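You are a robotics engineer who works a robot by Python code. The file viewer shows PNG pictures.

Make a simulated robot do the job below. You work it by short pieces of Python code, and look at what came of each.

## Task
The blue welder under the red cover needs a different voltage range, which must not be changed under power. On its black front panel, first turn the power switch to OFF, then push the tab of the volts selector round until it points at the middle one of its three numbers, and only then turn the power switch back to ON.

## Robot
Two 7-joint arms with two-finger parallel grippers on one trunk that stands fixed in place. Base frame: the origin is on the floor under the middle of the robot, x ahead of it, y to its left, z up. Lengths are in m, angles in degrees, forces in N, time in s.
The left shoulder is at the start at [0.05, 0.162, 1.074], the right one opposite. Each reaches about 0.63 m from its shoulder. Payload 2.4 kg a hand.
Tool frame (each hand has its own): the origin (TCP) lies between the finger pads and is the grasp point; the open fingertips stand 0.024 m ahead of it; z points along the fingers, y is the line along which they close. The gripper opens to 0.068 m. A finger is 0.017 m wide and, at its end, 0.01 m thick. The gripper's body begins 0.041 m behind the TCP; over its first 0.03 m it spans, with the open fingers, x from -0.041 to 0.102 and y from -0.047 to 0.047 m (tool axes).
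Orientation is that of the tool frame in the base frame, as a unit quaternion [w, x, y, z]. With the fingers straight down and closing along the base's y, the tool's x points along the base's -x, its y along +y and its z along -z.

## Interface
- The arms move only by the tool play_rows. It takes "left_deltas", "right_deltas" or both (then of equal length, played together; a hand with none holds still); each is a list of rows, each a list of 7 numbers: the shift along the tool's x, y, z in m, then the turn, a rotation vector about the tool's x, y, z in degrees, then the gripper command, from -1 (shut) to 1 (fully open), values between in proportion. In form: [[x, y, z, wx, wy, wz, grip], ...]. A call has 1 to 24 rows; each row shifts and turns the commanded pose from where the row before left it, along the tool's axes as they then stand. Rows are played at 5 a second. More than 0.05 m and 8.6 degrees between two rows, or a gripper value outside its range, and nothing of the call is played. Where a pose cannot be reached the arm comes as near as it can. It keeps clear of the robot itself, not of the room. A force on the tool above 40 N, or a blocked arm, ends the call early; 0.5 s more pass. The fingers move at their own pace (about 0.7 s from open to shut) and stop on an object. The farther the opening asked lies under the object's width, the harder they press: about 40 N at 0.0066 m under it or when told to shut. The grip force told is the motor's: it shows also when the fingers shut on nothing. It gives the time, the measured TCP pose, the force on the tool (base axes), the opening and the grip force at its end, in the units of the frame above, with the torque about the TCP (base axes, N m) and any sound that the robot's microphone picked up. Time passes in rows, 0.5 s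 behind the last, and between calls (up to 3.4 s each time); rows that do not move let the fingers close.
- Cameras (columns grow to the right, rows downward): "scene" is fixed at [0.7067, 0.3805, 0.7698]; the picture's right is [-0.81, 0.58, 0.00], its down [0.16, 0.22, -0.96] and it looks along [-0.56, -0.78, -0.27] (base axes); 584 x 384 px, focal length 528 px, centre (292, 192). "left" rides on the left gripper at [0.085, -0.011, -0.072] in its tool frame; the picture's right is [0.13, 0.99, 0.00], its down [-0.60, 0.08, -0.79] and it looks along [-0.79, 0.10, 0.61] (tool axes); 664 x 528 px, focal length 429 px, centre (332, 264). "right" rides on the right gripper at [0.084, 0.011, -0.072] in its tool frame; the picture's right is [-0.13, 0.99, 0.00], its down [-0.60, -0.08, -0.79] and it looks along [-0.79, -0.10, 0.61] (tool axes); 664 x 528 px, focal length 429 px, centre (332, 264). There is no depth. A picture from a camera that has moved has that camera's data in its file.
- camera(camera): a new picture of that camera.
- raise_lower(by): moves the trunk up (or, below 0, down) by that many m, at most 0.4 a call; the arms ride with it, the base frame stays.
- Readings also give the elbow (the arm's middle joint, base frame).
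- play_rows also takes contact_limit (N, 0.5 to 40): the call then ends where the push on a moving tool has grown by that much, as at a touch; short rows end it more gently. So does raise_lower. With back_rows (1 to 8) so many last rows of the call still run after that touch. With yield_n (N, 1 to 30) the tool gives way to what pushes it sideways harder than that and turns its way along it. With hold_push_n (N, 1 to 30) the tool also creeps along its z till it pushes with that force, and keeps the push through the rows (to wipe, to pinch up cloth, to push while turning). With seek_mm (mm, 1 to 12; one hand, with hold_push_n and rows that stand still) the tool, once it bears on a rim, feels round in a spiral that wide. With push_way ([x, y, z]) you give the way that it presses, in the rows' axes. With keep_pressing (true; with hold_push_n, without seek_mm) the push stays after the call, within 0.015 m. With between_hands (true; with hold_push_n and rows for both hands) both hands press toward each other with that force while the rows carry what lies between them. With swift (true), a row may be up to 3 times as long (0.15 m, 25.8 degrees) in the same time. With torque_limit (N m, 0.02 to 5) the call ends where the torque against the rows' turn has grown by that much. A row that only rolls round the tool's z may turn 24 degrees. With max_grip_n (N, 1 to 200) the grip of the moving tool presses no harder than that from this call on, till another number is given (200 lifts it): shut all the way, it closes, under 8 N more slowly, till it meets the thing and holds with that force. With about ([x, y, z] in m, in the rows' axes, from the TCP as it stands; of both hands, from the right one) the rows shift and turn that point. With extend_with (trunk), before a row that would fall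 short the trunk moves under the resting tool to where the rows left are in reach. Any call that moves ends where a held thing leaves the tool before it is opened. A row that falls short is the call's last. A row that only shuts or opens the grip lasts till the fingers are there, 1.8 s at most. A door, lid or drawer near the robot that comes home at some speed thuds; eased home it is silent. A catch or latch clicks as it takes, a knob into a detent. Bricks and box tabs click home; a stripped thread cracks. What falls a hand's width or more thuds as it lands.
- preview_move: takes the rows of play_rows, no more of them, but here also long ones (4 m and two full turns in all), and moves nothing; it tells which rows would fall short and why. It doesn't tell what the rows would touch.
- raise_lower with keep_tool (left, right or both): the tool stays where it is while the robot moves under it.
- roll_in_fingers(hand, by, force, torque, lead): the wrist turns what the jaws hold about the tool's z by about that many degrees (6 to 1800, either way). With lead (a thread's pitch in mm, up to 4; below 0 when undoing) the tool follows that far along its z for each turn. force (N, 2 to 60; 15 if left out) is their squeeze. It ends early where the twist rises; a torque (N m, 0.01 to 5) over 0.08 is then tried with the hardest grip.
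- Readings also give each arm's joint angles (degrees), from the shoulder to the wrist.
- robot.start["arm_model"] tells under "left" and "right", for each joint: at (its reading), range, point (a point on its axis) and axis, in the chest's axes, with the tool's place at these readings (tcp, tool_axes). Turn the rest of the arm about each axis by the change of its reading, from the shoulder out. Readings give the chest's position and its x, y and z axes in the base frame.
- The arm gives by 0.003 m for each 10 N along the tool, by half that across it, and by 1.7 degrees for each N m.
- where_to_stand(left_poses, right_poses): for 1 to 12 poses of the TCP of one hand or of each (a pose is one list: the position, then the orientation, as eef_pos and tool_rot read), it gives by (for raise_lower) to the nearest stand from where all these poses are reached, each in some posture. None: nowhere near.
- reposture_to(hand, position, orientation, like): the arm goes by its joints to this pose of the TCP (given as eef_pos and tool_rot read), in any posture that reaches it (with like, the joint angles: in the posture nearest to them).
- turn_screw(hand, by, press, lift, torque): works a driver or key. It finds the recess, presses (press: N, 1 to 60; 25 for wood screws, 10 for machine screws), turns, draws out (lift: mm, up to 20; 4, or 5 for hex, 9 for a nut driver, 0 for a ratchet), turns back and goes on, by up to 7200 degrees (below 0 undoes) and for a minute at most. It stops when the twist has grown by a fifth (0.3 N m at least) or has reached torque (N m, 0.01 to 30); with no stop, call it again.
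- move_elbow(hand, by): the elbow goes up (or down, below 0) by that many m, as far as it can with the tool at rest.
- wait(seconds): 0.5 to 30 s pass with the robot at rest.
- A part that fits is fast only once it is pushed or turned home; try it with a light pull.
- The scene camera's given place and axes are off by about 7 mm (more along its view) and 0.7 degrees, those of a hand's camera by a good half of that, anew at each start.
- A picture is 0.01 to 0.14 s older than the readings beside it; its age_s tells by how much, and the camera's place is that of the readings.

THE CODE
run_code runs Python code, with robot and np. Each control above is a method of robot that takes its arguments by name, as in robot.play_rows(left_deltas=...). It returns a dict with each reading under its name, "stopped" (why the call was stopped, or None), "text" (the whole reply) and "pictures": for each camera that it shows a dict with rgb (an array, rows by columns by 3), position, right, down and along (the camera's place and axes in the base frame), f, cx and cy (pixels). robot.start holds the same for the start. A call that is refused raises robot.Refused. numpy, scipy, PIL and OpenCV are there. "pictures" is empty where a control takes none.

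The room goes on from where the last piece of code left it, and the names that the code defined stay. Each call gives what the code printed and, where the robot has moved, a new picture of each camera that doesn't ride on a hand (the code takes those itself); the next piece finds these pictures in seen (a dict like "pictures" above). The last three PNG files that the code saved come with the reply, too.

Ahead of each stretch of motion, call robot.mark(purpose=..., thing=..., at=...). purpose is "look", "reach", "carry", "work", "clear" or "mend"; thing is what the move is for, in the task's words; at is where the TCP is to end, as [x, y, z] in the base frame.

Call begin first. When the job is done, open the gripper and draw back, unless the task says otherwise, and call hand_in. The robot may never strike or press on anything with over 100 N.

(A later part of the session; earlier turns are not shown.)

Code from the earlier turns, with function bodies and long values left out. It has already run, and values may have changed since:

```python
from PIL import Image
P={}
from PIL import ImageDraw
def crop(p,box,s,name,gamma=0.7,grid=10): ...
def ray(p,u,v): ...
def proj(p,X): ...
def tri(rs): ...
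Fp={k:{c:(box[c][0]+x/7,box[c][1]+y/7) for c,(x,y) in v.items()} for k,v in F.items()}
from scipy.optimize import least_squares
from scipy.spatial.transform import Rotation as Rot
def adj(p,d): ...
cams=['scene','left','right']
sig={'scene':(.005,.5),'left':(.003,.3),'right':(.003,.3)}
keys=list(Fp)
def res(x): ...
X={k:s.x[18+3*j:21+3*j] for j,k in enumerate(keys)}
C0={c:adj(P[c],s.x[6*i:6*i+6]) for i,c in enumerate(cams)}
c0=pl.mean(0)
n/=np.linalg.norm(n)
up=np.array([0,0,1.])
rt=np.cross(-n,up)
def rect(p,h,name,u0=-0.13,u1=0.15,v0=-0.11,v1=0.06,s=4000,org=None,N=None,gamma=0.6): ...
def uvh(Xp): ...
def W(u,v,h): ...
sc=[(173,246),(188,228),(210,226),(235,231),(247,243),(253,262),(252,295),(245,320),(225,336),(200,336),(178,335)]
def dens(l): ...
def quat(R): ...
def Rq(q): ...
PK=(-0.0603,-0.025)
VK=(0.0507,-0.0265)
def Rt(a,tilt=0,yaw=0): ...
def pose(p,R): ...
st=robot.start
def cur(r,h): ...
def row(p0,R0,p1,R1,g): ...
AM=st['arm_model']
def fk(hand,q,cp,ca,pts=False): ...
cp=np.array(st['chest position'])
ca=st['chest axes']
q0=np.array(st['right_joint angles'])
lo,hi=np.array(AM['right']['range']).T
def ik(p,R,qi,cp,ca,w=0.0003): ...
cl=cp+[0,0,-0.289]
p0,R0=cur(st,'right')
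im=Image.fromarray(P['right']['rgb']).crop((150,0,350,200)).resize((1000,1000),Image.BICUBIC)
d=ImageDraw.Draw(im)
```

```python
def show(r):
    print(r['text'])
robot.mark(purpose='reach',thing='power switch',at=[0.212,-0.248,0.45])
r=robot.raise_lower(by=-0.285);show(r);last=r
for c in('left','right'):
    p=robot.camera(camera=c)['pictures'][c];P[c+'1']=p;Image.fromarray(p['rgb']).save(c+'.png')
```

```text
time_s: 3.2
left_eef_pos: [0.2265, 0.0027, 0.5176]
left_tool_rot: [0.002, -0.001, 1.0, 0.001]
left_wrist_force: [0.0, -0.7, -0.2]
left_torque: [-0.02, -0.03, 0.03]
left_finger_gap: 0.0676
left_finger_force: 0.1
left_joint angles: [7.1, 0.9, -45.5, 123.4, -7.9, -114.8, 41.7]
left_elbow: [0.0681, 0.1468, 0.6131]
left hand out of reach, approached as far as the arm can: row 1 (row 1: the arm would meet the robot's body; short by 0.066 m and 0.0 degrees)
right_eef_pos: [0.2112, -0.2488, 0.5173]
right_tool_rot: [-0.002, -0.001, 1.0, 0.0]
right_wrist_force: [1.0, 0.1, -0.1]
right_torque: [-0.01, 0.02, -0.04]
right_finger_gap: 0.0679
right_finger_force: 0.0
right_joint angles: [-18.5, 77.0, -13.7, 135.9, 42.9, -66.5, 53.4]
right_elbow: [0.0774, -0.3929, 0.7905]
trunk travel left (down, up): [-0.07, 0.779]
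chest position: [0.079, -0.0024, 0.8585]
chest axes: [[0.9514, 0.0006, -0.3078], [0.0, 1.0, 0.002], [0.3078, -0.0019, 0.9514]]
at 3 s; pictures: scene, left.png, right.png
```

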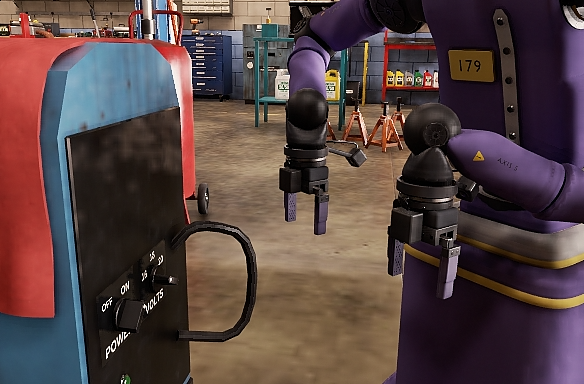

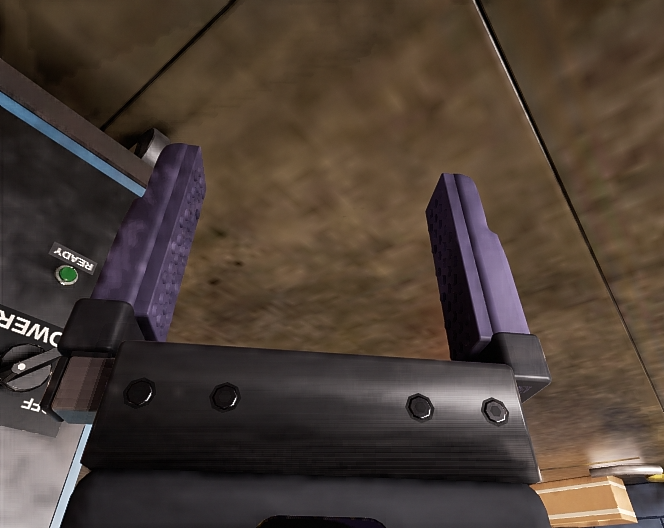

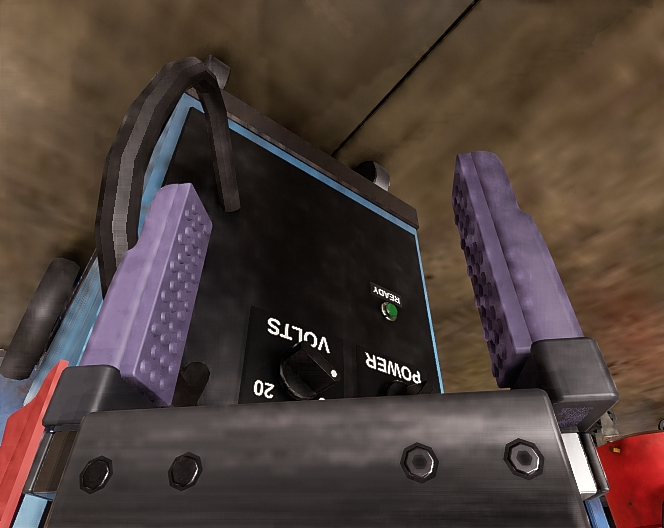

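```python
cp1=np.array(last['chest position']);ca1=last['chest axes'];q1=np.array(last['right_joint angles'])
pr,Rr=cur(last,'right');pl_,Rl=cur(last,'left')
print(fk('right',q1,cp1,ca1)[0],pr)
DZ=0.065
goal=W(PK[0],PK[1]+DZ,0.095);Rg=Rt(45)
qg,e1,e2=ik(goal,Rg,np.array([30,30,-60,60,-45,-80,0]),cp1,ca1);print(goal,qg,e1,e2,np.degrees(Rot.from_matrix(Rr.T@Rg).magnitude()))
def ease(N):
    v=np.minimum(np.minimum(np.arange(1,N+1),np.arange(N,0,-1)),2.5);return np.cumsum(v)/v.sum()
def path_rows(p0,R0,poses,grips):
    rows=[]
    for (p,R),g in zip(poses,grips):
        rows.append(row(p0,R0,p,R,g));p0,R0=p,R
    return rows
def line(p0,R0,p1,R1,ts,bulge=np.zeros(3)):
    w=Rot.from_matrix(R0.T@R1).as_rotvec()
    return [(p0+(p1-p0)*t+bulge*4*t*(1-t),R0@Rot.from_rotvec(w*t).as_matrix()) for t in ts]
N=22;ts=ease(N)
ps=line(pr,Rr,goal,Rg,ts)
G30=0.03/0.034-1
rowsR=path_rows(pr,Rr,ps,1+(G30-1)*ts)
gl=pl_+[0.03,0.16,0.0]
tl=np.r_[ease(12),np.ones(N-12)]
rowsL=path_rows(pl_,Rl,line(pl_,Rl,gl,Rl,tl),np.ones(N))
print(np.linalg.norm(np.array(rowsR)[:,3:6],axis=1).max())
print(robot.preview_move(right_deltas=rowsR,left_deltas=rowsL)['text'])
q=q1
corn=np.array([[x,y,z] for x in(-0.041,0.102) for y in(-0.047,0.047) for z in(-0.041,-0.09)]+[[0,y,0.024] for y in(-.044,.044)])
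for p,R in ps[::2]+[ps[-1]]:
    q,e1,e2=ik(p,R,q,cp1,ca1);c_=np.array([uvh(p+R@k) for k in corn])
    print(q.round(0),round(e1,1),'minh',c_[:,2].min().round(3),'minz',(c_[:,1].min()+c0[2]).round(3),uvh(p))
```

```text
[ 0.2103 -0.2482  0.5183] [ 0.2112 -0.2488  0.5173]
[ 0.4611 -0.1652  0.5076] [ 44.4291   7.099  -68.1567  49.4029 -56.8187 -90.9281 -13.1343] 0.0001165199614068525 3.816683256427879e-05 120.36095952478823
5.90004703552886
every row is in reach
[-13.  73. -17. 135.  42. -72.  51.] 0.0 minh 0.152 minz 0.492 [0.1694 0.0495 0.2133]
[  3.  61. -28. 134.  33. -91.  44.] 0.0 minh 0.146 minz 0.485 [0.1487 0.0486 0.2026]
[  16.   52.  -38.  130.   22. -104.   37.] 0.0 minh 0.142 minz 0.478 [0.1258 0.0477 0.1908]
[  25.   45.  -48.  124.   12. -112.   30.] 0.0 minh 0.134 minz 0.472 [0.1028 0.0467 0.179 ]
[  42.   43.  -69.  116.   12. -115.   33.] 0.0 minh 0.12 minz 0.468 [0.0798 0.0458 0.1671]
[  62.   38.  -94.  108.   20. -115.   39.] 0.0 minh 0.108 minz 0.465 [0.0569 0.0448 0.1553]
[  71.   29. -107.   98.   22. -115.   38.] 0.0 minh 0.098 minz 0.464 [0.0339 0.0439 0.1435]
[  72.   22. -113.   88.   18. -115.   32.] 0.0 minh 0.089 minz 0.465 [0.0109 0.0429 0.1317]
[  73.   16. -119.   77.   15. -113.   25.] 0.0 minh 0.082 minz 0.461 [-0.0121  0.042   0.1198]
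[  72.    9. -125.   65.   11. -109.   19.] 0.0 minh 0.076 minz 0.453 [-0.035  0.041  0.108]
[  70.    4. -130.   53.    7. -104.   13.] 0.0 minh 0.072 minz 0.447 [-0.0557  0.0402  0.0974]
[  69.    3. -132.   49.    7. -103.   12.] 0.0 minh 0.071 minz 0.445 [-0.0603  0.04    0.095 ]
at 3 s; pictures: scene
```

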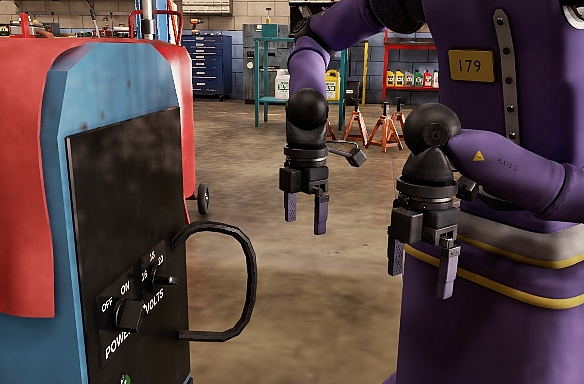

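```python
loop=dens([W(*k) for k in[(0.132,-0.007,0),(0.14,0.022,0.023),(0.171,0.017,0.05),(0.2,0,0.084),(0.205,-0.025,0.105),(0.2,-0.06,0.115),(0.19,-0.11,0.108),(0.18,-0.17,0.07),(0.137,-0.17,0)]])
body=np.array([[x,y,z] for x in np.linspace(-0.041,0.11,6) for y in(-0.047,0,0.047) for z in(-0.041,-0.07,-0.1)]+[[0,y,z] for y in(-.044,.044) for z in(0.024,0,-.02)])
def clear(p,R):
    B=p+body@R.T
    return round(float(np.linalg.norm(B[:,None]-loop[None],axis=2).min()),3),round(float(((B-c0)@n).min()),3)
N=20;ts=ease(N)
raw=[fk('right',q1+(qg-q1)*t,cp1,ca1) for t in ts]
f0=fk('right',q1,cp1,ca1)
def orth(R): return Rot.from_matrix(R).as_matrix()
ps=[(p+(pr-f0[0])*(1-t),orth(R)) for (p,R),t in zip(raw,ts)];ps[-1]=(goal,Rg)
rowsR=path_rows(pr,Rr,ps,1+(G30-1)*ts)
tl=np.r_[ease(12),np.ones(N-12)]
rowsL=path_rows(pl_,Rl,line(pl_,Rl,gl,Rl,tl),np.ones(N))
print(np.linalg.norm(np.array(rowsR)[:,3:6],axis=1).max(),np.linalg.norm(np.array(rowsR)[:,:3],axis=1).max())
for p,R in ps[::2]:print(p,uvh(p),clear(p,R))
print(robot.preview_move(right_deltas=rowsR,left_deltas=rowsL)['text'])
```

```text
8.813247176626854 0.03698707399029798
[ 0.216  -0.256   0.5112] [0.1758 0.0435 0.2072] (0.084, 0.146)
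[ 0.2331 -0.2845  0.4848] [0.1843 0.0171 0.175 ] (0.044, 0.12)
[ 0.2472 -0.3068  0.4575] [ 0.1904 -0.0101  0.1494] (0.016, 0.102)
[ 0.2608 -0.3173  0.4339] [ 0.1884 -0.0337  0.1323] (0.006, 0.089)
[ 0.2784 -0.3163  0.4163] [ 0.1754 -0.0514  0.1204] (0.02, 0.074)
[ 0.303  -0.3048  0.4073] [ 0.15   -0.0604  0.1108] (0.032, 0.063)
[ 0.3355 -0.2839  0.4097] [ 0.1124 -0.058   0.1021] (0.046, 0.055)
[ 0.3747 -0.2545  0.4256] [ 0.0639 -0.0421  0.0946] (0.063, 0.051)
[ 0.4172 -0.2165  0.4564] [ 0.0071 -0.0112  0.0907] (0.101, 0.055)
[ 0.4537 -0.1752  0.4971] [-0.0479  0.0294  0.0933] (0.145, 0.067)
every row is in reach
at 3 s; pictures: scene
```

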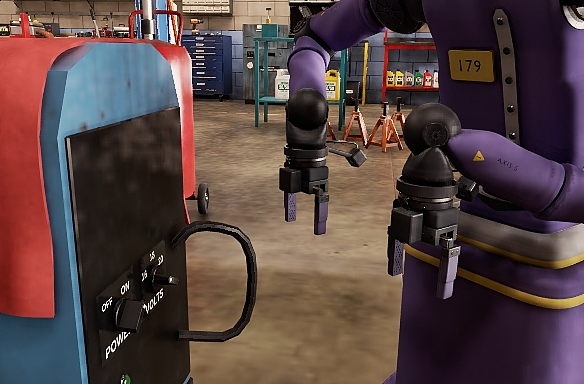

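```python
N=20;ts=ease(N)
w=Rot.from_matrix(Rr.T@Rg).as_rotvec()
def mk(lag,b):
    return [(pr+(goal-pr)*t+np.array(b)*4*t*(1-t),Rr@Rot.from_rotvec(w*(t-lag*t*(1-t))).as_matrix()) for t in ts]
for lag,b in[(0,(0,0,0)),(0.4,(0,0,0)),(-0.4,(0,0,0)),(0,(0,-0.02,-0.03)),(0,(0.01,-0.02,-0.05)),(-0.3,(0,-0.02,-0.04))]:
    ps=mk(lag,b);q=q1;Q=[]
    for p,R in ps:
        q,e1,e2=ik(p,R,q,cp1,ca1);Q.append(q)
    Q=np.array(Q);cl_=np.array([clear(*k) for k in ps])
    print(lag,b,Q[:,5].min().round(0),Q[-1].round(0),cl_.min(0),np.linalg.norm(np.array(path_rows(pr,Rr,ps,ts))[:,3:6],axis=1).max().round(1))
```

```text
0 (0, 0, 0) -115.0 [  70.    2. -133.   49.    8. -103.   12.] [0.087 0.071] 6.5
0.4 (0, 0, 0) -115.0 [  65.    6. -118.   49.   -7. -103.    5.] [0.087 0.071] 8.7
-0.4 (0, 0, 0) -115.0 [  73.   -1. -143.   49.   19. -101.   17.] [0.088 0.071] 8.7
0 (0, -0.02, -0.03) -109.0 [ 54.   9. -93.  49. -33. -99.  -5.] [0.07  0.071] 6.5
0 (0.01, -0.02, -0.05) -104.0 [ 54.   9. -92.  49. -34. -98.  -6.] [0.064 0.068] 6.5
-0.3 (0, -0.02, -0.04) -108.0 [ 54.   9. -91.  49. -35. -98.  -6.] [0.068 0.071] 8.1
at 3 s; pictures: none, as the robot has not moved
```

```python
ps=mk(0,(0,-0.02,-0.03))
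rowsR=path_rows(pr,Rr,ps,1+(G30-1)*ts)
pv=robot.preview_move(right_deltas=rowsR,left_deltas=rowsL)['text'];print(pv)
def snap(key,c='right'):
    p=robot.camera(camera=c)['pictures'][c];P[key]=p;Image.fromarray(p['rgb']).save(c+'.png');return p
if pv.startswith('every'):
    robot.mark(purpose='reach',thing='power switch',at=list(map(float,goal)))
    last=robot.play_rows(right_deltas=rowsR,left_deltas=rowsL);show(last)
    snap('r2');L2=last
```

```text
every row is in reach
time_s: 8.5
left_eef_pos: [0.2554, 0.1643, 0.516]
left_tool_rot: [0.001, 0.001, 1.0, 0.0]
left_wrist_force: [-0.1, -0.1, 0.7]
left_torque: [0.02, 0.01, 0.02]
left_finger_gap: 0.0676
left_finger_force: 0.0
left_joint angles: [0.7, 22.5, -12.1, 133.4, 18.2, -109.8, 25.4]
left_elbow: [0.05, 0.2511, 0.6313]
right_eef_pos: [0.4628, -0.1654, 0.5087]
right_tool_rot: [-0.004, 0.502, -0.497, 0.707]
right_wrist_force: [0.2, 0.2, -0.2]
right_torque: [0.01, 0.0, -0.03]
right_finger_gap: 0.0304
right_finger_force: 0.1
right_joint angles: [53.7, 10.1, -90.7, 52.3, -35.6, -99.7, -7.1]
right_elbow: [0.2352, -0.1789, 0.659]
left joints allow a turn about the tool's z of: [240.0, -80.0]
right joints allow a turn about the tool's z of: [190.0, -190.0]
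trunk travel left (down, up): [-0.07, 0.779]
chest position: [0.0808, 0.0005, 0.8586]
chest axes: [[0.951, -0.0001, -0.3091], [0.0, 1.0, -0.0004], [0.3091, 0.0004, 0.951]]
at 9 s; pictures: scene, right.png
```

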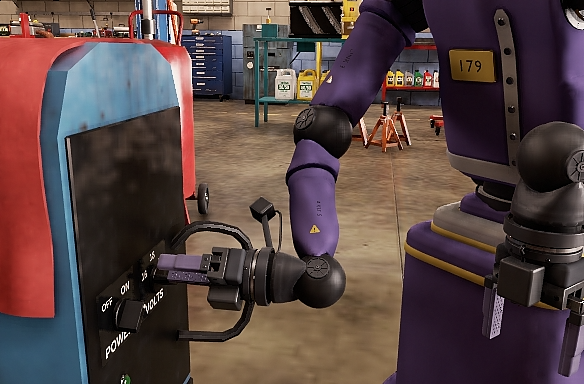

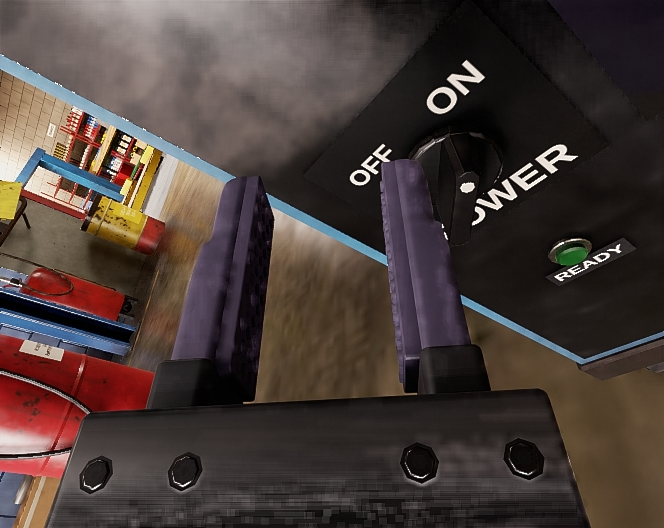

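```python
for k in('pdot','ON','OFF','green'):print(k,proj(P['r2'],X[k]))
robot.mark(purpose='reach',thing='power switch',at=list(map(float,W(*PK,0.095))))
last=robot.raise_lower(by=-0.066);show(last);L3=last
snap('r3');snap('l3','left');P['s3']=robot.camera(camera='scene')['pictures']['scene']
```

```text
pdot [459.546  169.7298]
ON [448.4899  78.2021]
OFF [367.8396 152.8707]
green [559.6405 240.4958]
time_s: 9.9
left_eef_pos: [0.257, 0.1628, 0.4514]
left_tool_rot: [-0.001, 0.001, 1.0, -0.001]
left_wrist_force: [-0.2, 0.0, -0.6]
left_torque: [0.0, -0.01, 0.03]
left_finger_gap: 0.0676
left_finger_force: 0.0
left_joint angles: [1.0, 23.6, -11.6, 137.2, 18.2, -109.3, 26.3]
left_elbow: [0.0587, 0.2558, 0.5679]
right_eef_pos: [0.4591, -0.1666, 0.4428]
right_tool_rot: [-0.004, 0.503, -0.498, 0.707]
right_wrist_force: [-0.1, 0.5, -0.7]
right_torque: [-0.03, 0.0, -0.01]
right_finger_gap: 0.0304
right_finger_force: 0.0
right_joint angles: [44.0, 11.2, -65.5, 60.8, -60.4, -94.2, -17.8]
right_elbow: [0.2119, -0.185, 0.5656]
trunk travel left (down, up): [-0.004, 0.845]
chest position: [0.0969, 0.0003, 0.7907]
chest axes: [[0.9234, -0.0002, -0.3839], [0.0, 1.0, -0.0005], [0.3839, 0.0004, 0.9234]]
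at 10 s; pictures: scene, right.png, left.png
```

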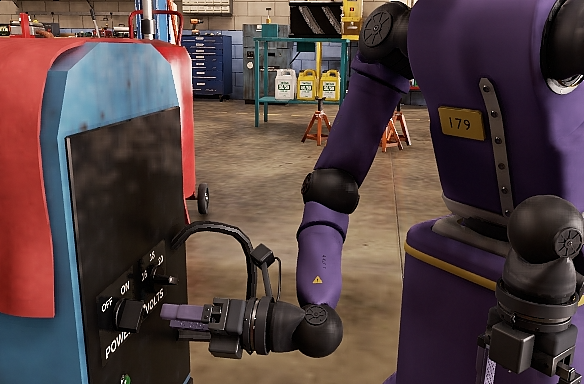

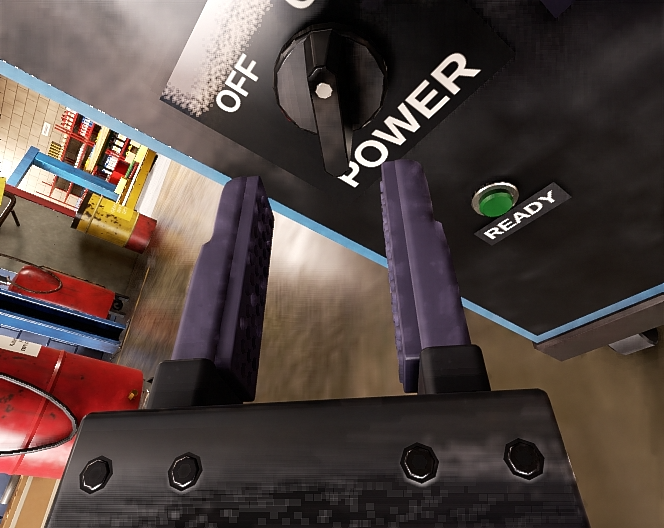

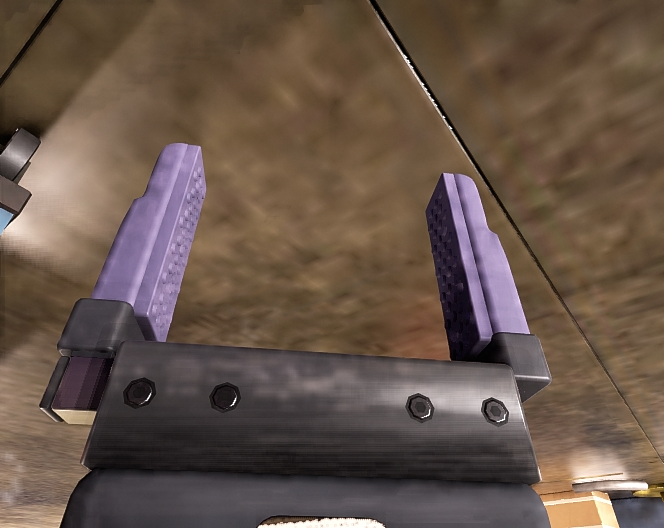

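```python
crop(P['r3'],(200,0,420,220),5,'a.png',0.55)
crop(P['r2'],(340,40,620,300),4,'b.png',0.55,20)
crop(P['right1'],(240,270,440,410),6,'c.png',0.55)
```

```text
at 10 s; pictures: a.png, b.png, c.png
```

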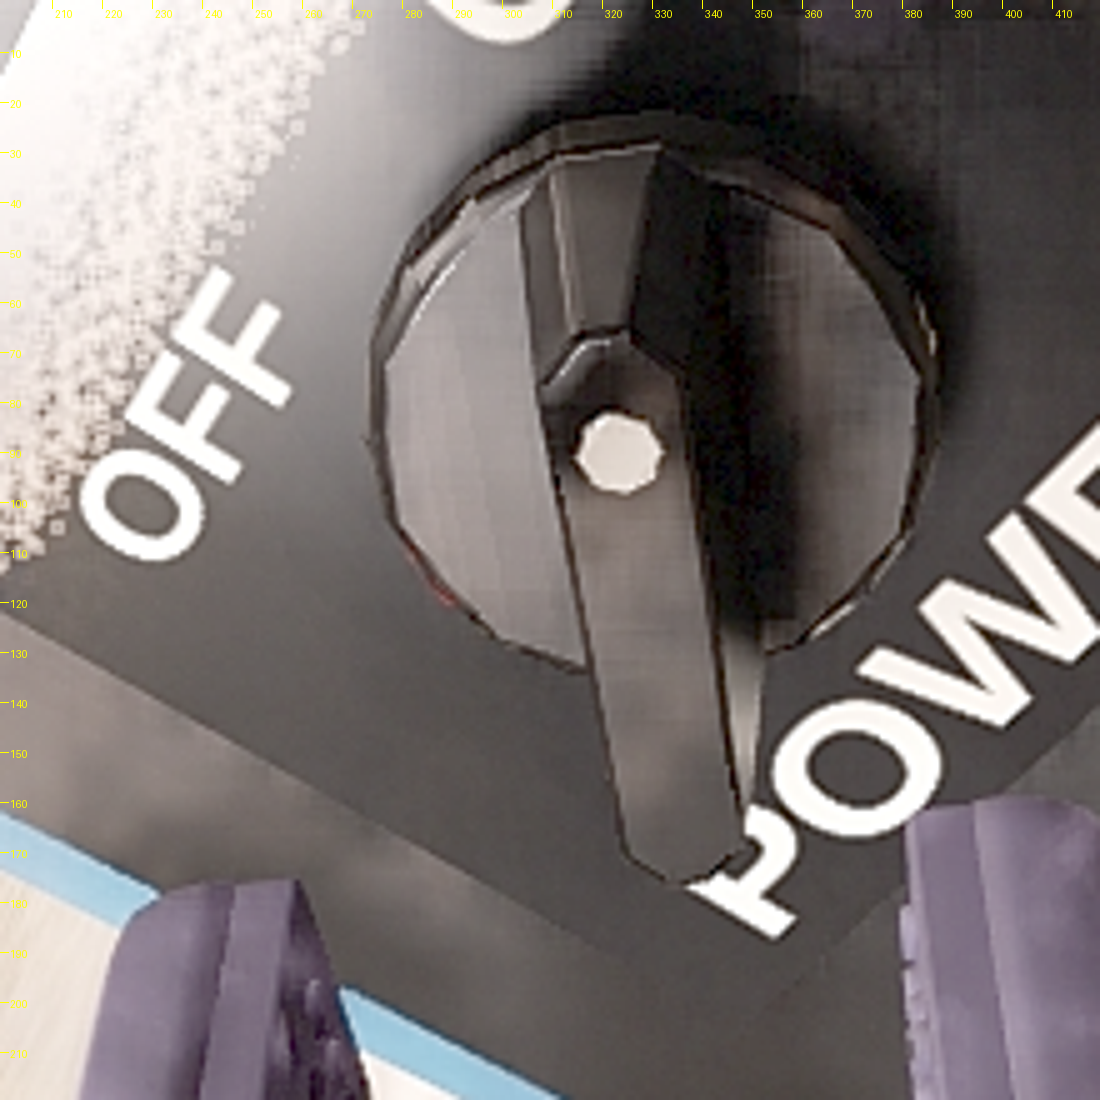

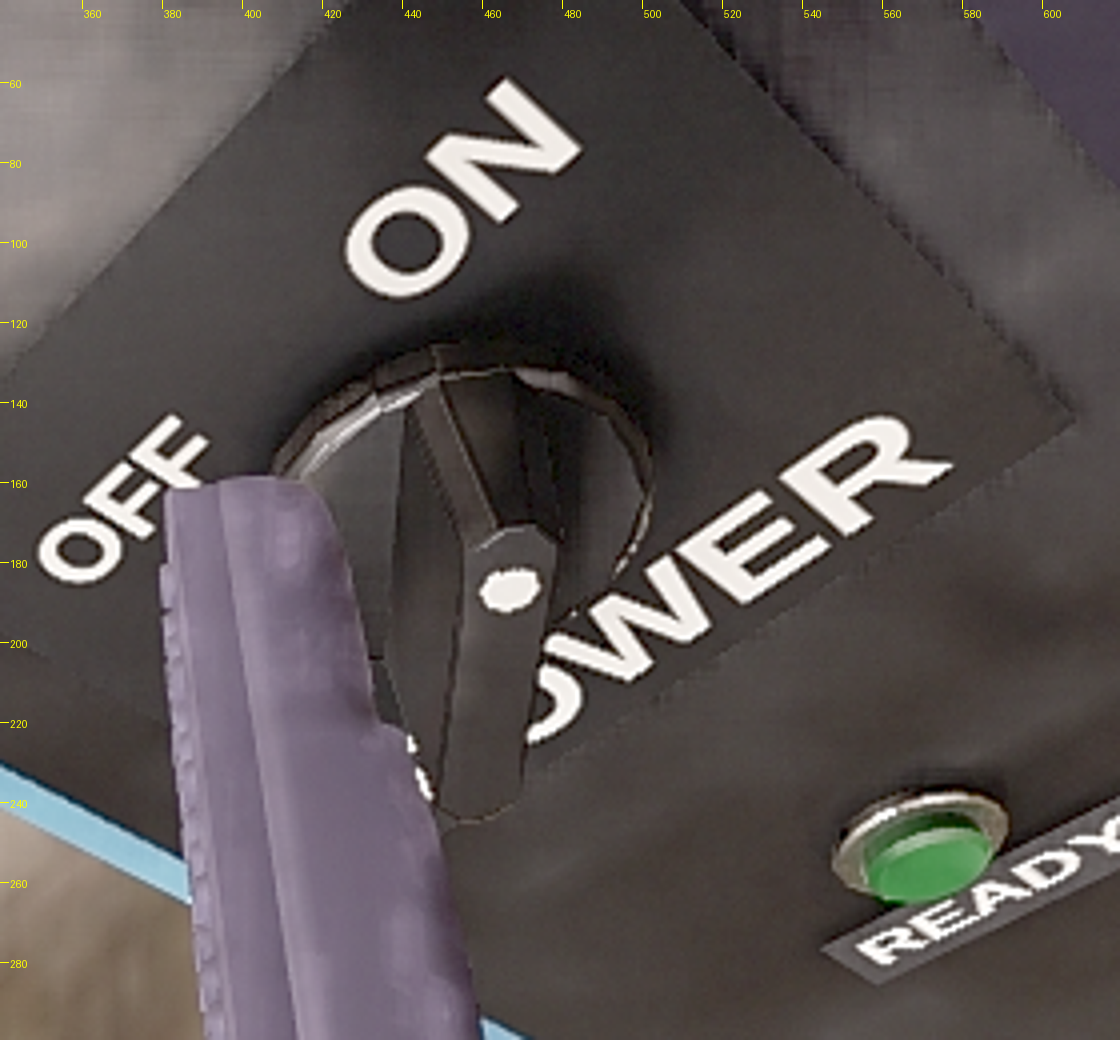

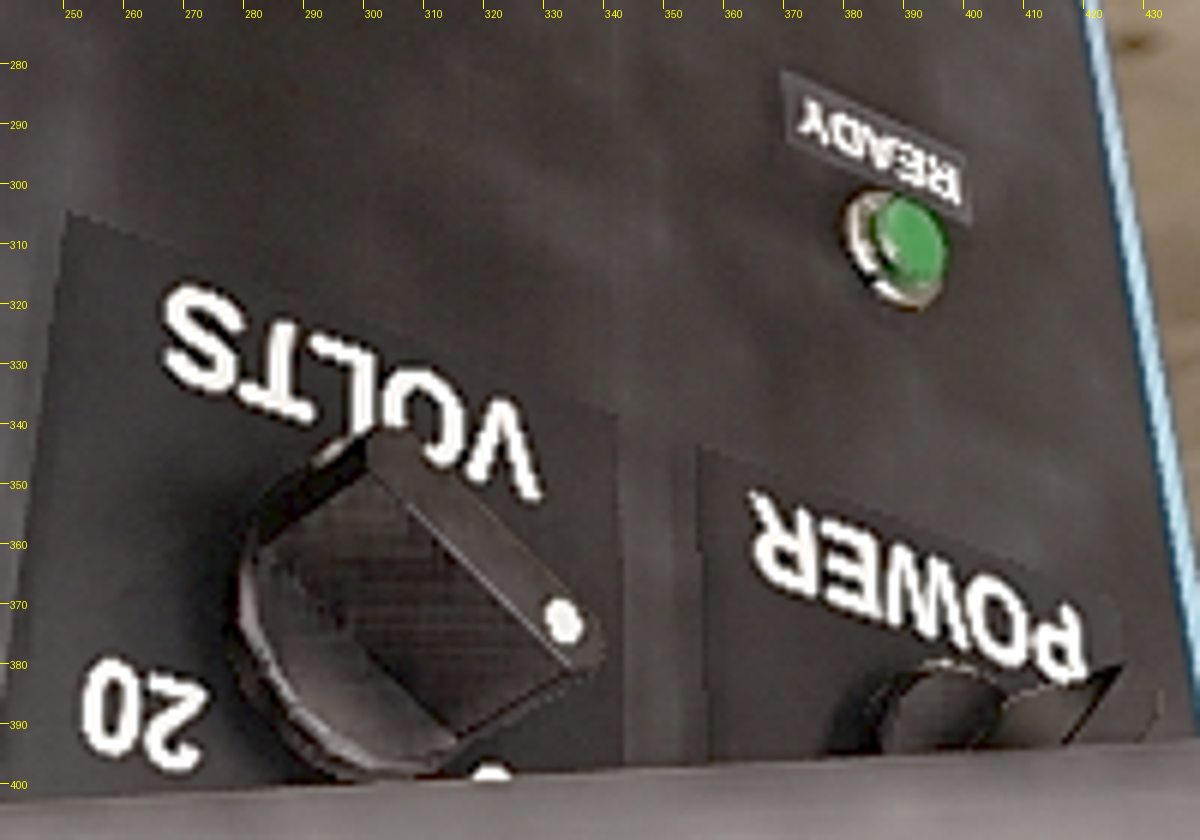

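```python
P['right']=P['right'];views={'scene':'scene','left':'left','right':'right','right1':'right','r2':'right','r3':'right'}
def add(view,b,s,d):
    for k,(x,y) in d.items(): Fp.setdefault(k,{})[view]=(b[0]+x/s,b[1]+y/s)
add('r3',(200,0),5,{'pdot':(619,452),'oOFF':(142,505),'oPOW':(858,768),'tail':(680,885),'nose':(603,330)})
add('r3',(0,0),1,{'green':(497,203.5),'Rleg':(480.5,70)})
add('r2',(340,40),4,{'pdot':(510,590),'oOFF':(79,551),'oON':(407,241),'tail':(473,823),'nose':(515,526),'green':(931,864),'pBR':(1077,420),'Rleg':(952,465)})
add('right1',(240,270),6,{'vdot':(563,620),'20':(143,714),'green':(912,240),'pBR':(698,445),'vBL':(617,415),'oPOW':(1000,620),'Rleg':(750,493)})
add('right',(260,130),7,{'oON':(780,762),'oOFF':(990,877),'Rleg':(680,437)})
add('left',(0,90),7,{'oON':(578,794),'Rleg':(612,447),'vBL':(463,325)})
def adjc(p,d):
    B=np.c_[p['right'],p['down'],p['along']]
    q=dict(p);q['position']=p['position']+B@d[:3];B2=B@Rot.from_rotvec(d[3:]).as_matrix()
    q['right'],q['down'],q['along']=B2.T
    return q
onplane=['ON','OFF','16','18','20','pTL','pTR','pBR','vTL','vTR','oOFF','oPOW','oON','Rleg','vBL']
p3,R3=cur(L3,'right')
def BA():
    global X,MT,PL,keys
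    keys=[k for k in Fp if len(Fp[k])>1]
    x0=[X[k] if k in X else tri([ray(P[v],*uv) for v,uv in Fp[k].items()])[0] for k in keys]
    def res(x,det=False):
        r=[];D={c:x[6*i:6*i+6] for i,c in enumerate(cams)}
        for c in cams: r+=list(D[c][:3]/sig[c][0])+list(D[c][3:]/np.radians(sig[c][1]))
        C={v:adjc(P[v],D[c]) for v,c in views.items()}
        nn=np.array([np.cos(x[18]),np.sin(x[18]),x[19]]);r.append(x[19]/0.01)
        r+=[(x[21]-0.0075)/0.001,(x[22]-0.024)/0.001]
        for sgn,uv in((-1,(259.4,176)),(1,(381,162))): r+=list((proj(C['r3'],p3+R3@[x[21],sgn*x[23],x[22]])-uv)/1.0)
        r.append((x[23]-0.0157)/0.0007)
        for j,k in enumerate(keys):
            Xk=x[24+3*j:27+3*j]
            if k in onplane:r.append(((Xk-c0)@nn-x[20])/0.0003)
            for v,uv in Fp[k].items():
                e=proj(C[v],Xk)-uv;r+=list(e/0.8)
                if det and np.abs(e).max()>1.5:print(k,v,e)
        return np.array(r)
    s=least_squares(res,np.r_[np.zeros(18),np.arctan2(n[1],n[0]),0,0,0.0075,0.024,0.0157,np.concatenate(x0)],x_scale=0.001)
    res(s.x,True);print('cost',s.cost,s.x[18:24],np.degrees(s.x[18]))
    MT={c:s.x[6*i:6*i+6] for i,c in enumerate(cams)}
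    for c in cams:print(c,MT[c][:3],np.degrees(MT[c][3:]))
    X={k:s.x[24+3*j:27+3*j] for j,k in enumerate(keys)};PL=s.x[18:21]
BA()
for k in keys:print(k,np.round(1000*uvh(X[k]),1))
```

```text
cost 34.55964780713935 [ 2.3542 -0.0044  0.0058  0.0084  0.0247  0.0163] 134.88571563509106
scene [0.0059 0.0012 0.0003] [ 0.0242  0.4783 -0.3248]
left [-0.0001  0.0018 -0.0024] [-0.1116 -0.1068  0.1215]
right [ 0.0043 -0.004   0.0056] [ 0.6974 -0.6142  0.8755]
pdot [-48.2 -17.9  37.2]
vdot [ 40.1 -22.2  38.1]
ON [-33.4  -2.2   5.3]
OFF [-81.2  -1.1   4.6]
16 [ 23.5 -10.2   6.1]
18 [52.6  7.2  6.6]
20 [ 81.3 -11.    7. ]
green [ -58.7 -129.4    9.3]
pTL [-103.4   20.     4.3]
pTR [-9.8 19.6  5.8]
pBR [-10.2 -75.9   5.4]
vTL [ 5.4 18.6  6. ]
vTR [99.5 17.7  7.3]
oOFF [-89.3  -0.8   4.5]
oPOW [-75.2 -63.5   4.4]
tail [-72.3 -40.8  38.4]
nose [-43.  -12.8  36.6]
Rleg [-21.7 -71.    5.1]
oON [-39.2  -1.6   5.2]
vBL [  5.3 -76.3   5.5]
at 10 s; pictures: none, as the robot has not moved
```

```python
def toolframe(p,hand='right'):
    pass
print(R3.T@(P['r3']['position']-p3), R3.T@P['r3']['along'])
p2,R2=cur(L2,'right');print(R2.T@(P['r2']['position']-p2), R2.T@P['r2']['along'])
p0,R0=cur(st,'right');print(R0.T@(P['right']['position']-p0), R0.T@P['right']['along'])
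def BA(sp=0.001,sa=0.15):
    global X,MT,PL,keys,CC
    keys=[k for k in Fp if len(Fp[k])>1];vs=list(views);nv=len(vs);o=24+6*nv
    x0=[X[k] if k in X else tri([ray(P[v],*uv) for v,uv in Fp[k].items()])[0] for k in keys]
    def res(x,det=False):
        global CC
        r=[];D={c:x[6*i:6*i+6] for i,c in enumerate(cams)}
        for c in cams: r+=list(D[c][:3]/sig[c][0])+list(D[c][3:]/np.radians(sig[c][1]))
        C={}
        for i,v in enumerate(vs):
            e=x[24+6*i:30+6*i];f_=0.01 if views[v]=='scene' else 1
            r+=list(e[:3]/sp/f_)+list(e[3:]/np.radians(sa)/f_);C[v]=adj(adjc(P[v],D[views[v]]),e)
            if det:print(v,e[:3],np.degrees(e[3:]))
        CC=C
        nn=np.array([np.cos(x[18]),np.sin(x[18]),x[19]]);r.append(x[19]/0.01)
        r+=[(x[21]-0.008)/0.001,(x[22]-0.024)/0.001]
        c3=adjc(P['r3'],D['right'])
        for sgn,uv in((-1,(259.4,176)),(1,(381,162))): r+=list((proj(c3,p3+R3@[x[21],sgn*x[23],x[22]])-uv)/1.0)
        r.append((x[23]-0.0157)/0.0007)
        for j,k in enumerate(keys):
            Xk=x[o+3*j:o+3+3*j]
            if k in onplane:r.append(((Xk-c0)@nn-x[20])/0.0003)
            for v,uv in Fp[k].items():
                e=proj(C[v],Xk)-uv;r+=list(e/0.6)
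                if det and np.abs(e).max()>1.2:print(k,v,e)
        return np.array(r)
    s=least_squares(res,np.r_[np.zeros(18),np.arctan2(n[1],n[0]),0,0,0.0075,0.024,0.0157,np.zeros(6*nv),np.concatenate(x0)],x_scale=0.001)
    res(s.x,True);print('cost',s.cost,s.x[18:24],np.degrees(s.x[18]))
    MT={c:s.x[6*i:6*i+6] for i,c in enumerate(cams)}
    for c in cams:print(c,MT[c][:3],np.degrees(MT[c][3:]))
    X={k:s.x[o+3*j:o+3+3*j] for j,k in enumerate(keys)};PL=s.x[18:21]
BA()
for k in keys:print(k,np.round(1000*uvh(X[k]),1))
```

```text
[ 0.0835  0.0096 -0.0725] [-0.7847 -0.101   0.6115]
[ 0.0862  0.0114 -0.0733] [-0.7865 -0.0992  0.6097]
[ 0.085   0.0098 -0.0736] [-0.7856 -0.1027  0.6102]
scene [-0.  0. -0.] [ 0.  0. -0.]
left [-0.0001  0.      0.0002] [-0.0167 -0.0228 -0.0211]
right [-0.0004  0.     -0.0007] [ 0.0322  0.1601 -0.0541]
right1 [ 0.     -0.0004  0.0002] [-0.0098 -0.0466 -0.0382]
r2 [ 0.0004  0.0005 -0.0001] [ 0.0349 -0.0623  0.0549]
r3 [ 0.0003 -0.0003  0.0005] [-0.0171 -0.004  -0.0237]
cost 20.73178755224219 [ 2.3563 -0.0027  0.0078  0.0086  0.0241  0.0162] 135.00761411153346
scene [0.0076 0.0031 0.    ] [ 0.3293  0.4305 -0.5402]
left [ 0.0005  0.0013 -0.0015] [-0.0819 -0.1143 -0.0104]
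right [ 0.0038 -0.0044  0.0062] [ 0.3993 -0.2959  0.3617]
pdot [-48.2 -16.8  38.7]
vdot [ 39.9 -20.   40. ]
ON [-33.5  -0.8   7.4]
OFF [-81.3  -0.3   6.7]
16 [23.2 -8.6  8.1]
18 [52.4  8.8  8.5]
20 [80.6 -8.6  8.8]
green [ -57.5 -125.7   12. ]
pTL [-103.6   20.6    6.5]
pTR [-10.   20.9   7.9]
pBR [-10.6 -73.1   7.5]
vTL [ 5.1 19.9  7.9]
vTR [99.  19.7  9.1]
oOFF [-89.1  -0.4   6.7]
oPOW [-74.3 -61.6   6.7]
tail [-72.1 -40.   39.4]
nose [-43.3 -12.   37.5]
Rleg [-21.7 -68.5   7.3]
oON [-39.8  -0.4   7.3]
vBL [  5.1 -73.4   7.6]
at 10 s; pictures: none, as the robot has not moved
```

```python
n_old,rt_old,c0_old=n.copy(),rt.copy(),c0.copy()
n=np.array([np.cos(PL[0]),np.sin(PL[0]),0]);rt=np.cross(-n,up);c0=c0_old+PL[2]*n
for k in keys:print(k,np.round(1000*uvh(X[k]),1))
PK=tuple(uvh((X['nose']+X['tail'])/2)[:2]);print('PK',PK,'from plate',(uvh(X['pTL'])+uvh(X['pBR']))/2,(uvh(X['vTR'])+uvh(X['vBL']))/2)
d_=uvh(X['nose'])-uvh(X['tail']);print('angle',np.degrees(np.arctan2(d_[0],d_[1])),np.linalg.norm(d_))
print('knob top in tool',R3.T@((X['nose']+X['tail'])/2-p3),'tool now',uvh(p3),np.degrees(Rot.from_matrix(R3.T@Rt(45)).as_rotvec()))
for nm,c3 in(('nominal',P['r3']),('fit',adjc(P['r3'],MT['right']))):
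    print(nm,[proj(c3,p3+R3@[0.0085,y,0.024]).round(1) for y in(-0.0160,0.0160,-0.0348,0.0348)])
a=Image.fromarray(P['right']['rgb']);b=Image.new('RGB',(1200,600))
b.paste(a.crop((150,165,225,240)).resize((600,600),Image.BICUBIC),(0,0));b.paste(a.crop((440,135,515,210)).resize((600,600),Image.BICUBIC),(600,0));b.save('a.png')
rect(CC['r3'],0.0315,'b.png',u0=-0.11,u1=-0.01,v0=-0.07,v1=0.02,s=8000)
rect(CC['r2'],0.0,'c.png',u0=-0.11,u1=-0.0,v0=-0.08,v1=0.03,s=8000)
```

```text
pdot [-47.7 -16.8  31.5]
vdot [ 40.4 -20.   31.7]
ON [-33.4  -0.8  -0. ]
OFF [-81.2  -0.3  -0. ]
16 [23.3 -8.6 -0. ]
18 [52.5  8.8  0. ]
20 [80.7 -8.6 -0. ]
green [ -57.3 -125.7    4.9]
pTL [-103.5   20.6    0. ]
pTR [-9.9 20.9  0.2]
pBR [-10.5 -73.1  -0.1]
vTL [ 5.2 19.9  0. ]
vTR [99.1 19.7  0. ]
oOFF [-89.   -0.4   0. ]
oPOW [-74.2 -61.6  -0.2]
tail [-71.6 -40.   32.5]
nose [-42.8 -12.   30.3]
Rleg [-21.6 -68.5  -0.3]
oON [-39.7  -0.4   0. ]
vBL [  5.2 -73.4  -0.2]
PK (np.float64(-0.05721725515599802), np.float64(-0.0259727870356537)) from plate [-0.057  -0.0263 -0.    ] [ 0.0521 -0.0269 -0.0001]
angle 45.77699977689229 0.040170829315407795
knob top in tool [-0.0007  0.0008  0.057 ] tool now [-0.0567 -0.0248  0.0884] [-0.3796  0.4728 -0.0376]
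nominal [array([275.7, 161.3]), array([390.2, 149.3]), array([211.2, 168.1]), array([460.5, 141.9])]
fit [array([260.4, 175.9]), array([380.5, 162.7]), array([193. , 183.4]), array([454.5, 154.5])]
at 10 s; pictures: a.png, b.png, c.png
```

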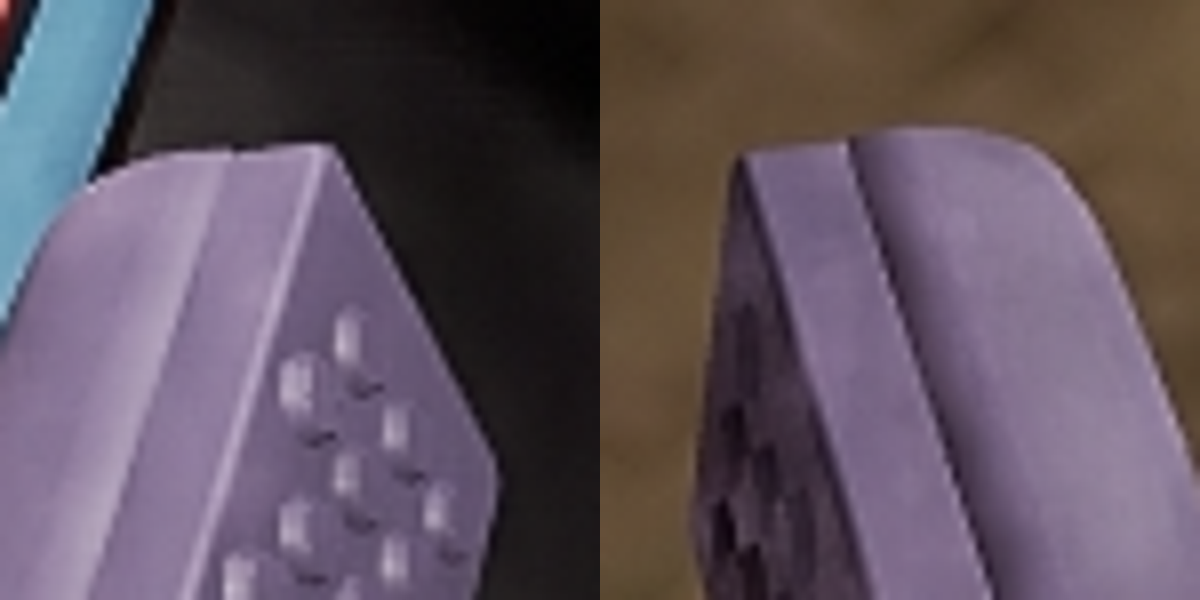

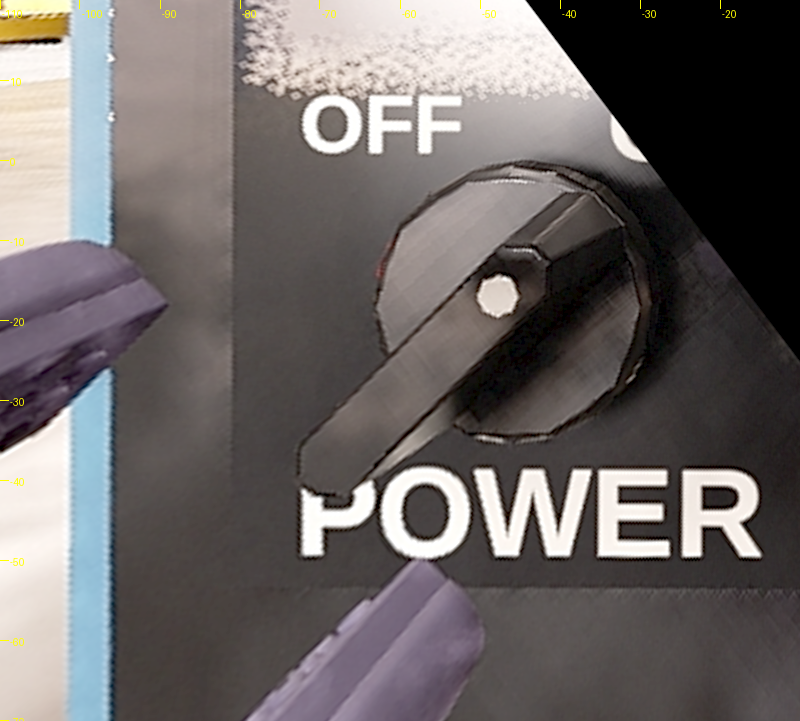

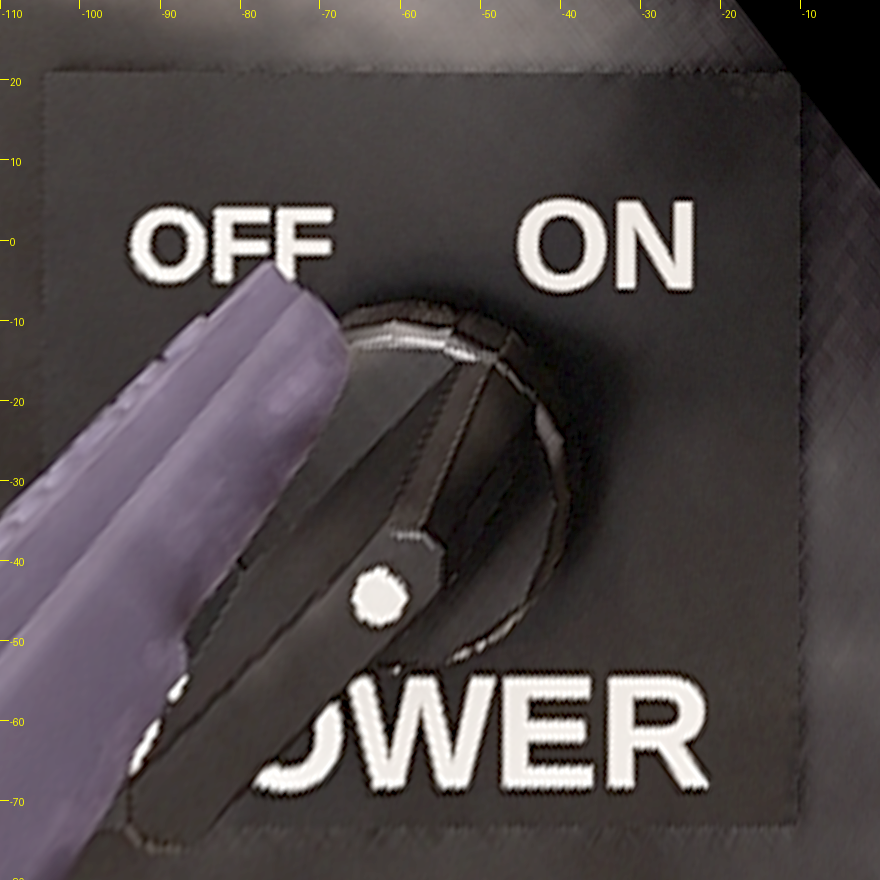

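```python
cmd=[p3.copy(),R3.copy()]
def go(poses,grips,**kw):
    global last
    rows=path_rows(cmd[0],cmd[1],poses,grips)
    last=robot.play_rows(right_deltas=rows,**kw)
    if last['stopped']: cmd[:]=cur(last,'right')
    else: cmd[:]=poses[-1]
    p,R=cur(last,'right')
    print('stopped:',last['stopped'],'| uvh',(1000*uvh(p)).round(1),'roll',round(np.degrees(np.arctan2(R[:,0]@rt,R[:,0]@up)),1),'lean',np.degrees([R[:,2]@rt,R[:,2]@up]).round(1))
    print('\n'.join(l for l in last['text'].split('\n') if not l.startswith(('left','chest','trunk'))))
    return last
def gap(m): return m/0.034-1
HG=0.0385
tgt=W(*PK,HG)
robot.mark(purpose='reach',thing='power switch',at=list(map(float,tgt)))
ts=ease(5)
go(line(*cmd,tgt,Rt(45),ts),[gap(0.03-0.006*t) for t in ts],contact_limit=8)
snap('r4');L4=last
```

```text
stopped: None | uvh [-57.6 -27.6  37.5] roll 45.1 lean [0.1 0.5]
time_s: 12.7
right_eef_pos: [0.4958, -0.2019, 0.44]
right_tool_rot: [0.0, 0.497, -0.499, 0.71]
right_wrist_force: [-0.4, 0.2, -0.3]
right_torque: [0.0, -0.03, 0.01]
right_finger_gap: 0.0243
right_finger_force: 0.0
right_joint angles: [49.4, 11.0, -63.3, 49.4, -58.6, -85.9, -12.6]
right_elbow: [0.2323, -0.1847, 0.5744]
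right joints allow a turn about the tool's z of: [180.0, -170.0]
at 13 s; pictures: scene, right.png
```

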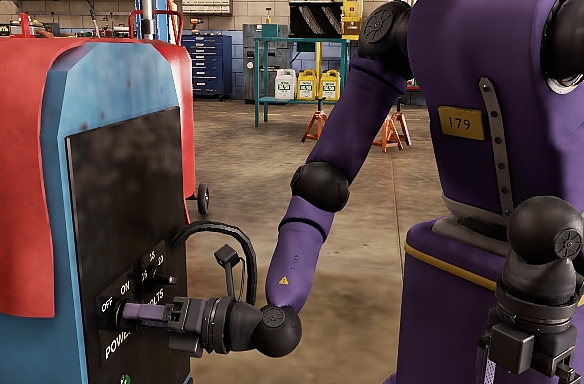

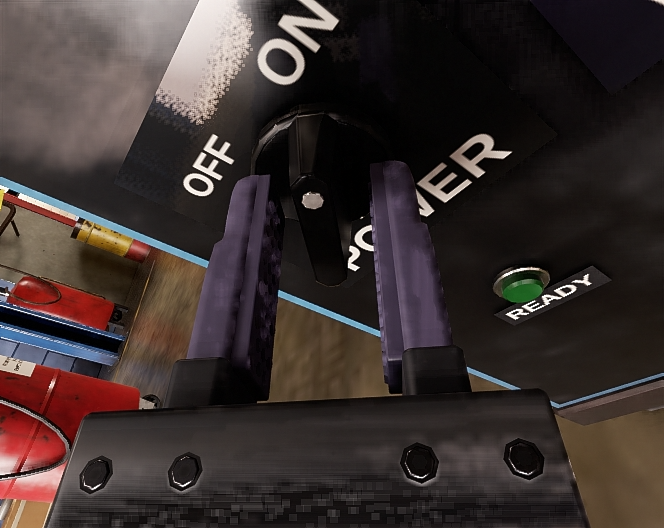

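```python
crop(P['r4'],(230,90,430,300),5,'a.png',0.5)
camT=adjc(P['r3'],MT['right'])
camT={**camT,'position':R3.T@(camT['position']-p3),**{k:R3.T@camT[k] for k in('right','down','along')}}
def intool(uv,z):
    o,d=ray(camT,*uv);return o+d*(z-o[2])/d[2]
print(intool((312.8,200.8),0.007),intool((332,287),0.006))
print(proj(camT,[0.0132,0,0.007]),proj(camT,[-0.02,0,0.006]))
```

```text
[ 0.0135 -0.0005  0.007 ] [-0.0198 -0.0006  0.006 ]
[315.1339 201.4985] [334.2089 287.1505]
at 13 s; pictures: a.png
```

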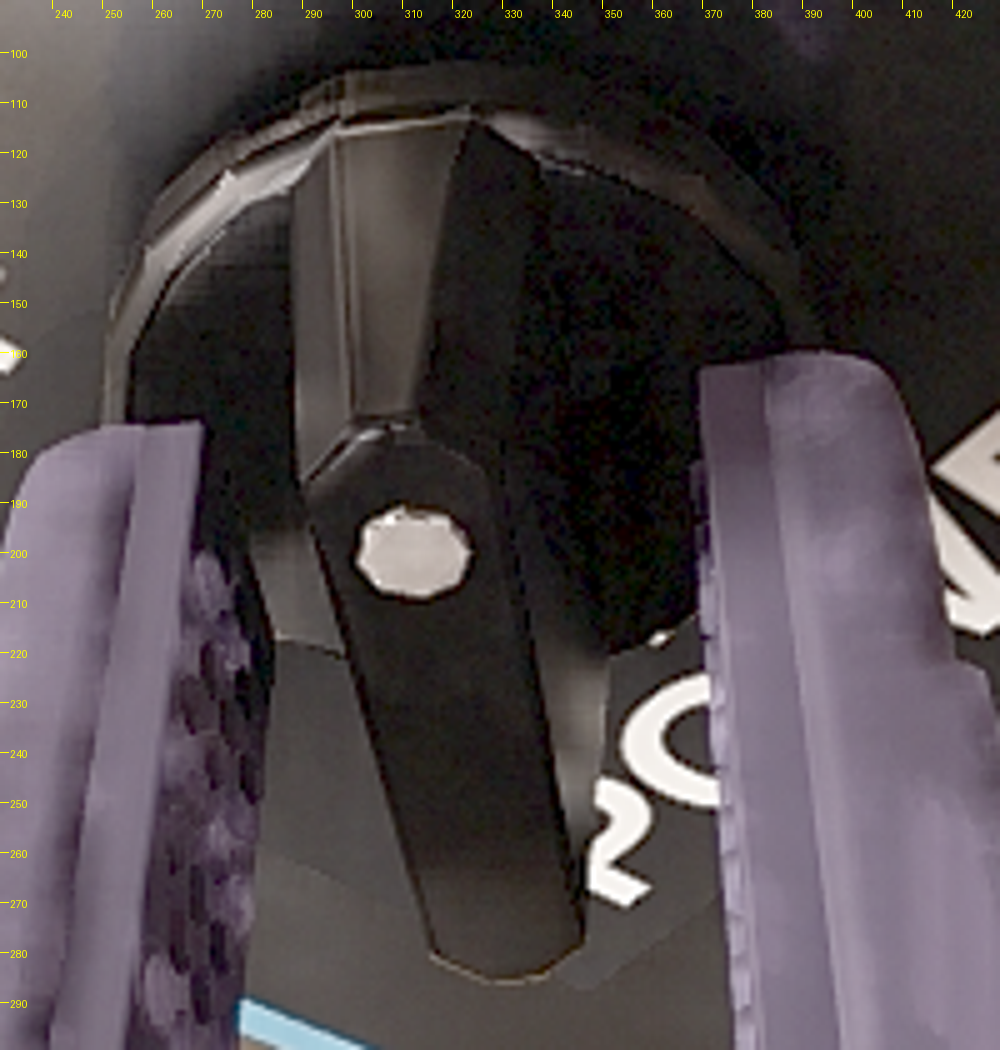

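```python
robot.mark(purpose='work',thing='power switch',at=list(map(float,tgt)))
ts=ease(10)
poses=[(tgt,Rt(45))]+[(tgt,Rt(45-90*t)) for t in ts]
go(poses,[-1]*len(poses),torque_limit=0.9,max_grip_n=35)
snap('r5');L5=last
```

```text
stopped: None | uvh [-59.8 -26.2  38.2] roll -44.9 lean [-0.4  0.1]
time_s: 15.7
right_eef_pos: [0.4968, -0.1999, 0.4414]
right_tool_rot: [0.498, 0.706, 0.002, 0.503]
right_wrist_force: [3.3, 5.8, -0.3]
right_torque: [0.17, 0.06, 0.29]
right_finger_gap: 0.0112
right_finger_force: 33.4
right_joint angles: [53.0, 12.7, -72.6, 50.4, -50.2, -89.0, -100.9]
right_elbow: [0.2408, -0.1916, 0.5832]
right joints allow a turn about the tool's z of: [280.0, -80.0]
heard: click
at 16 s; pictures: scene, right.png
```

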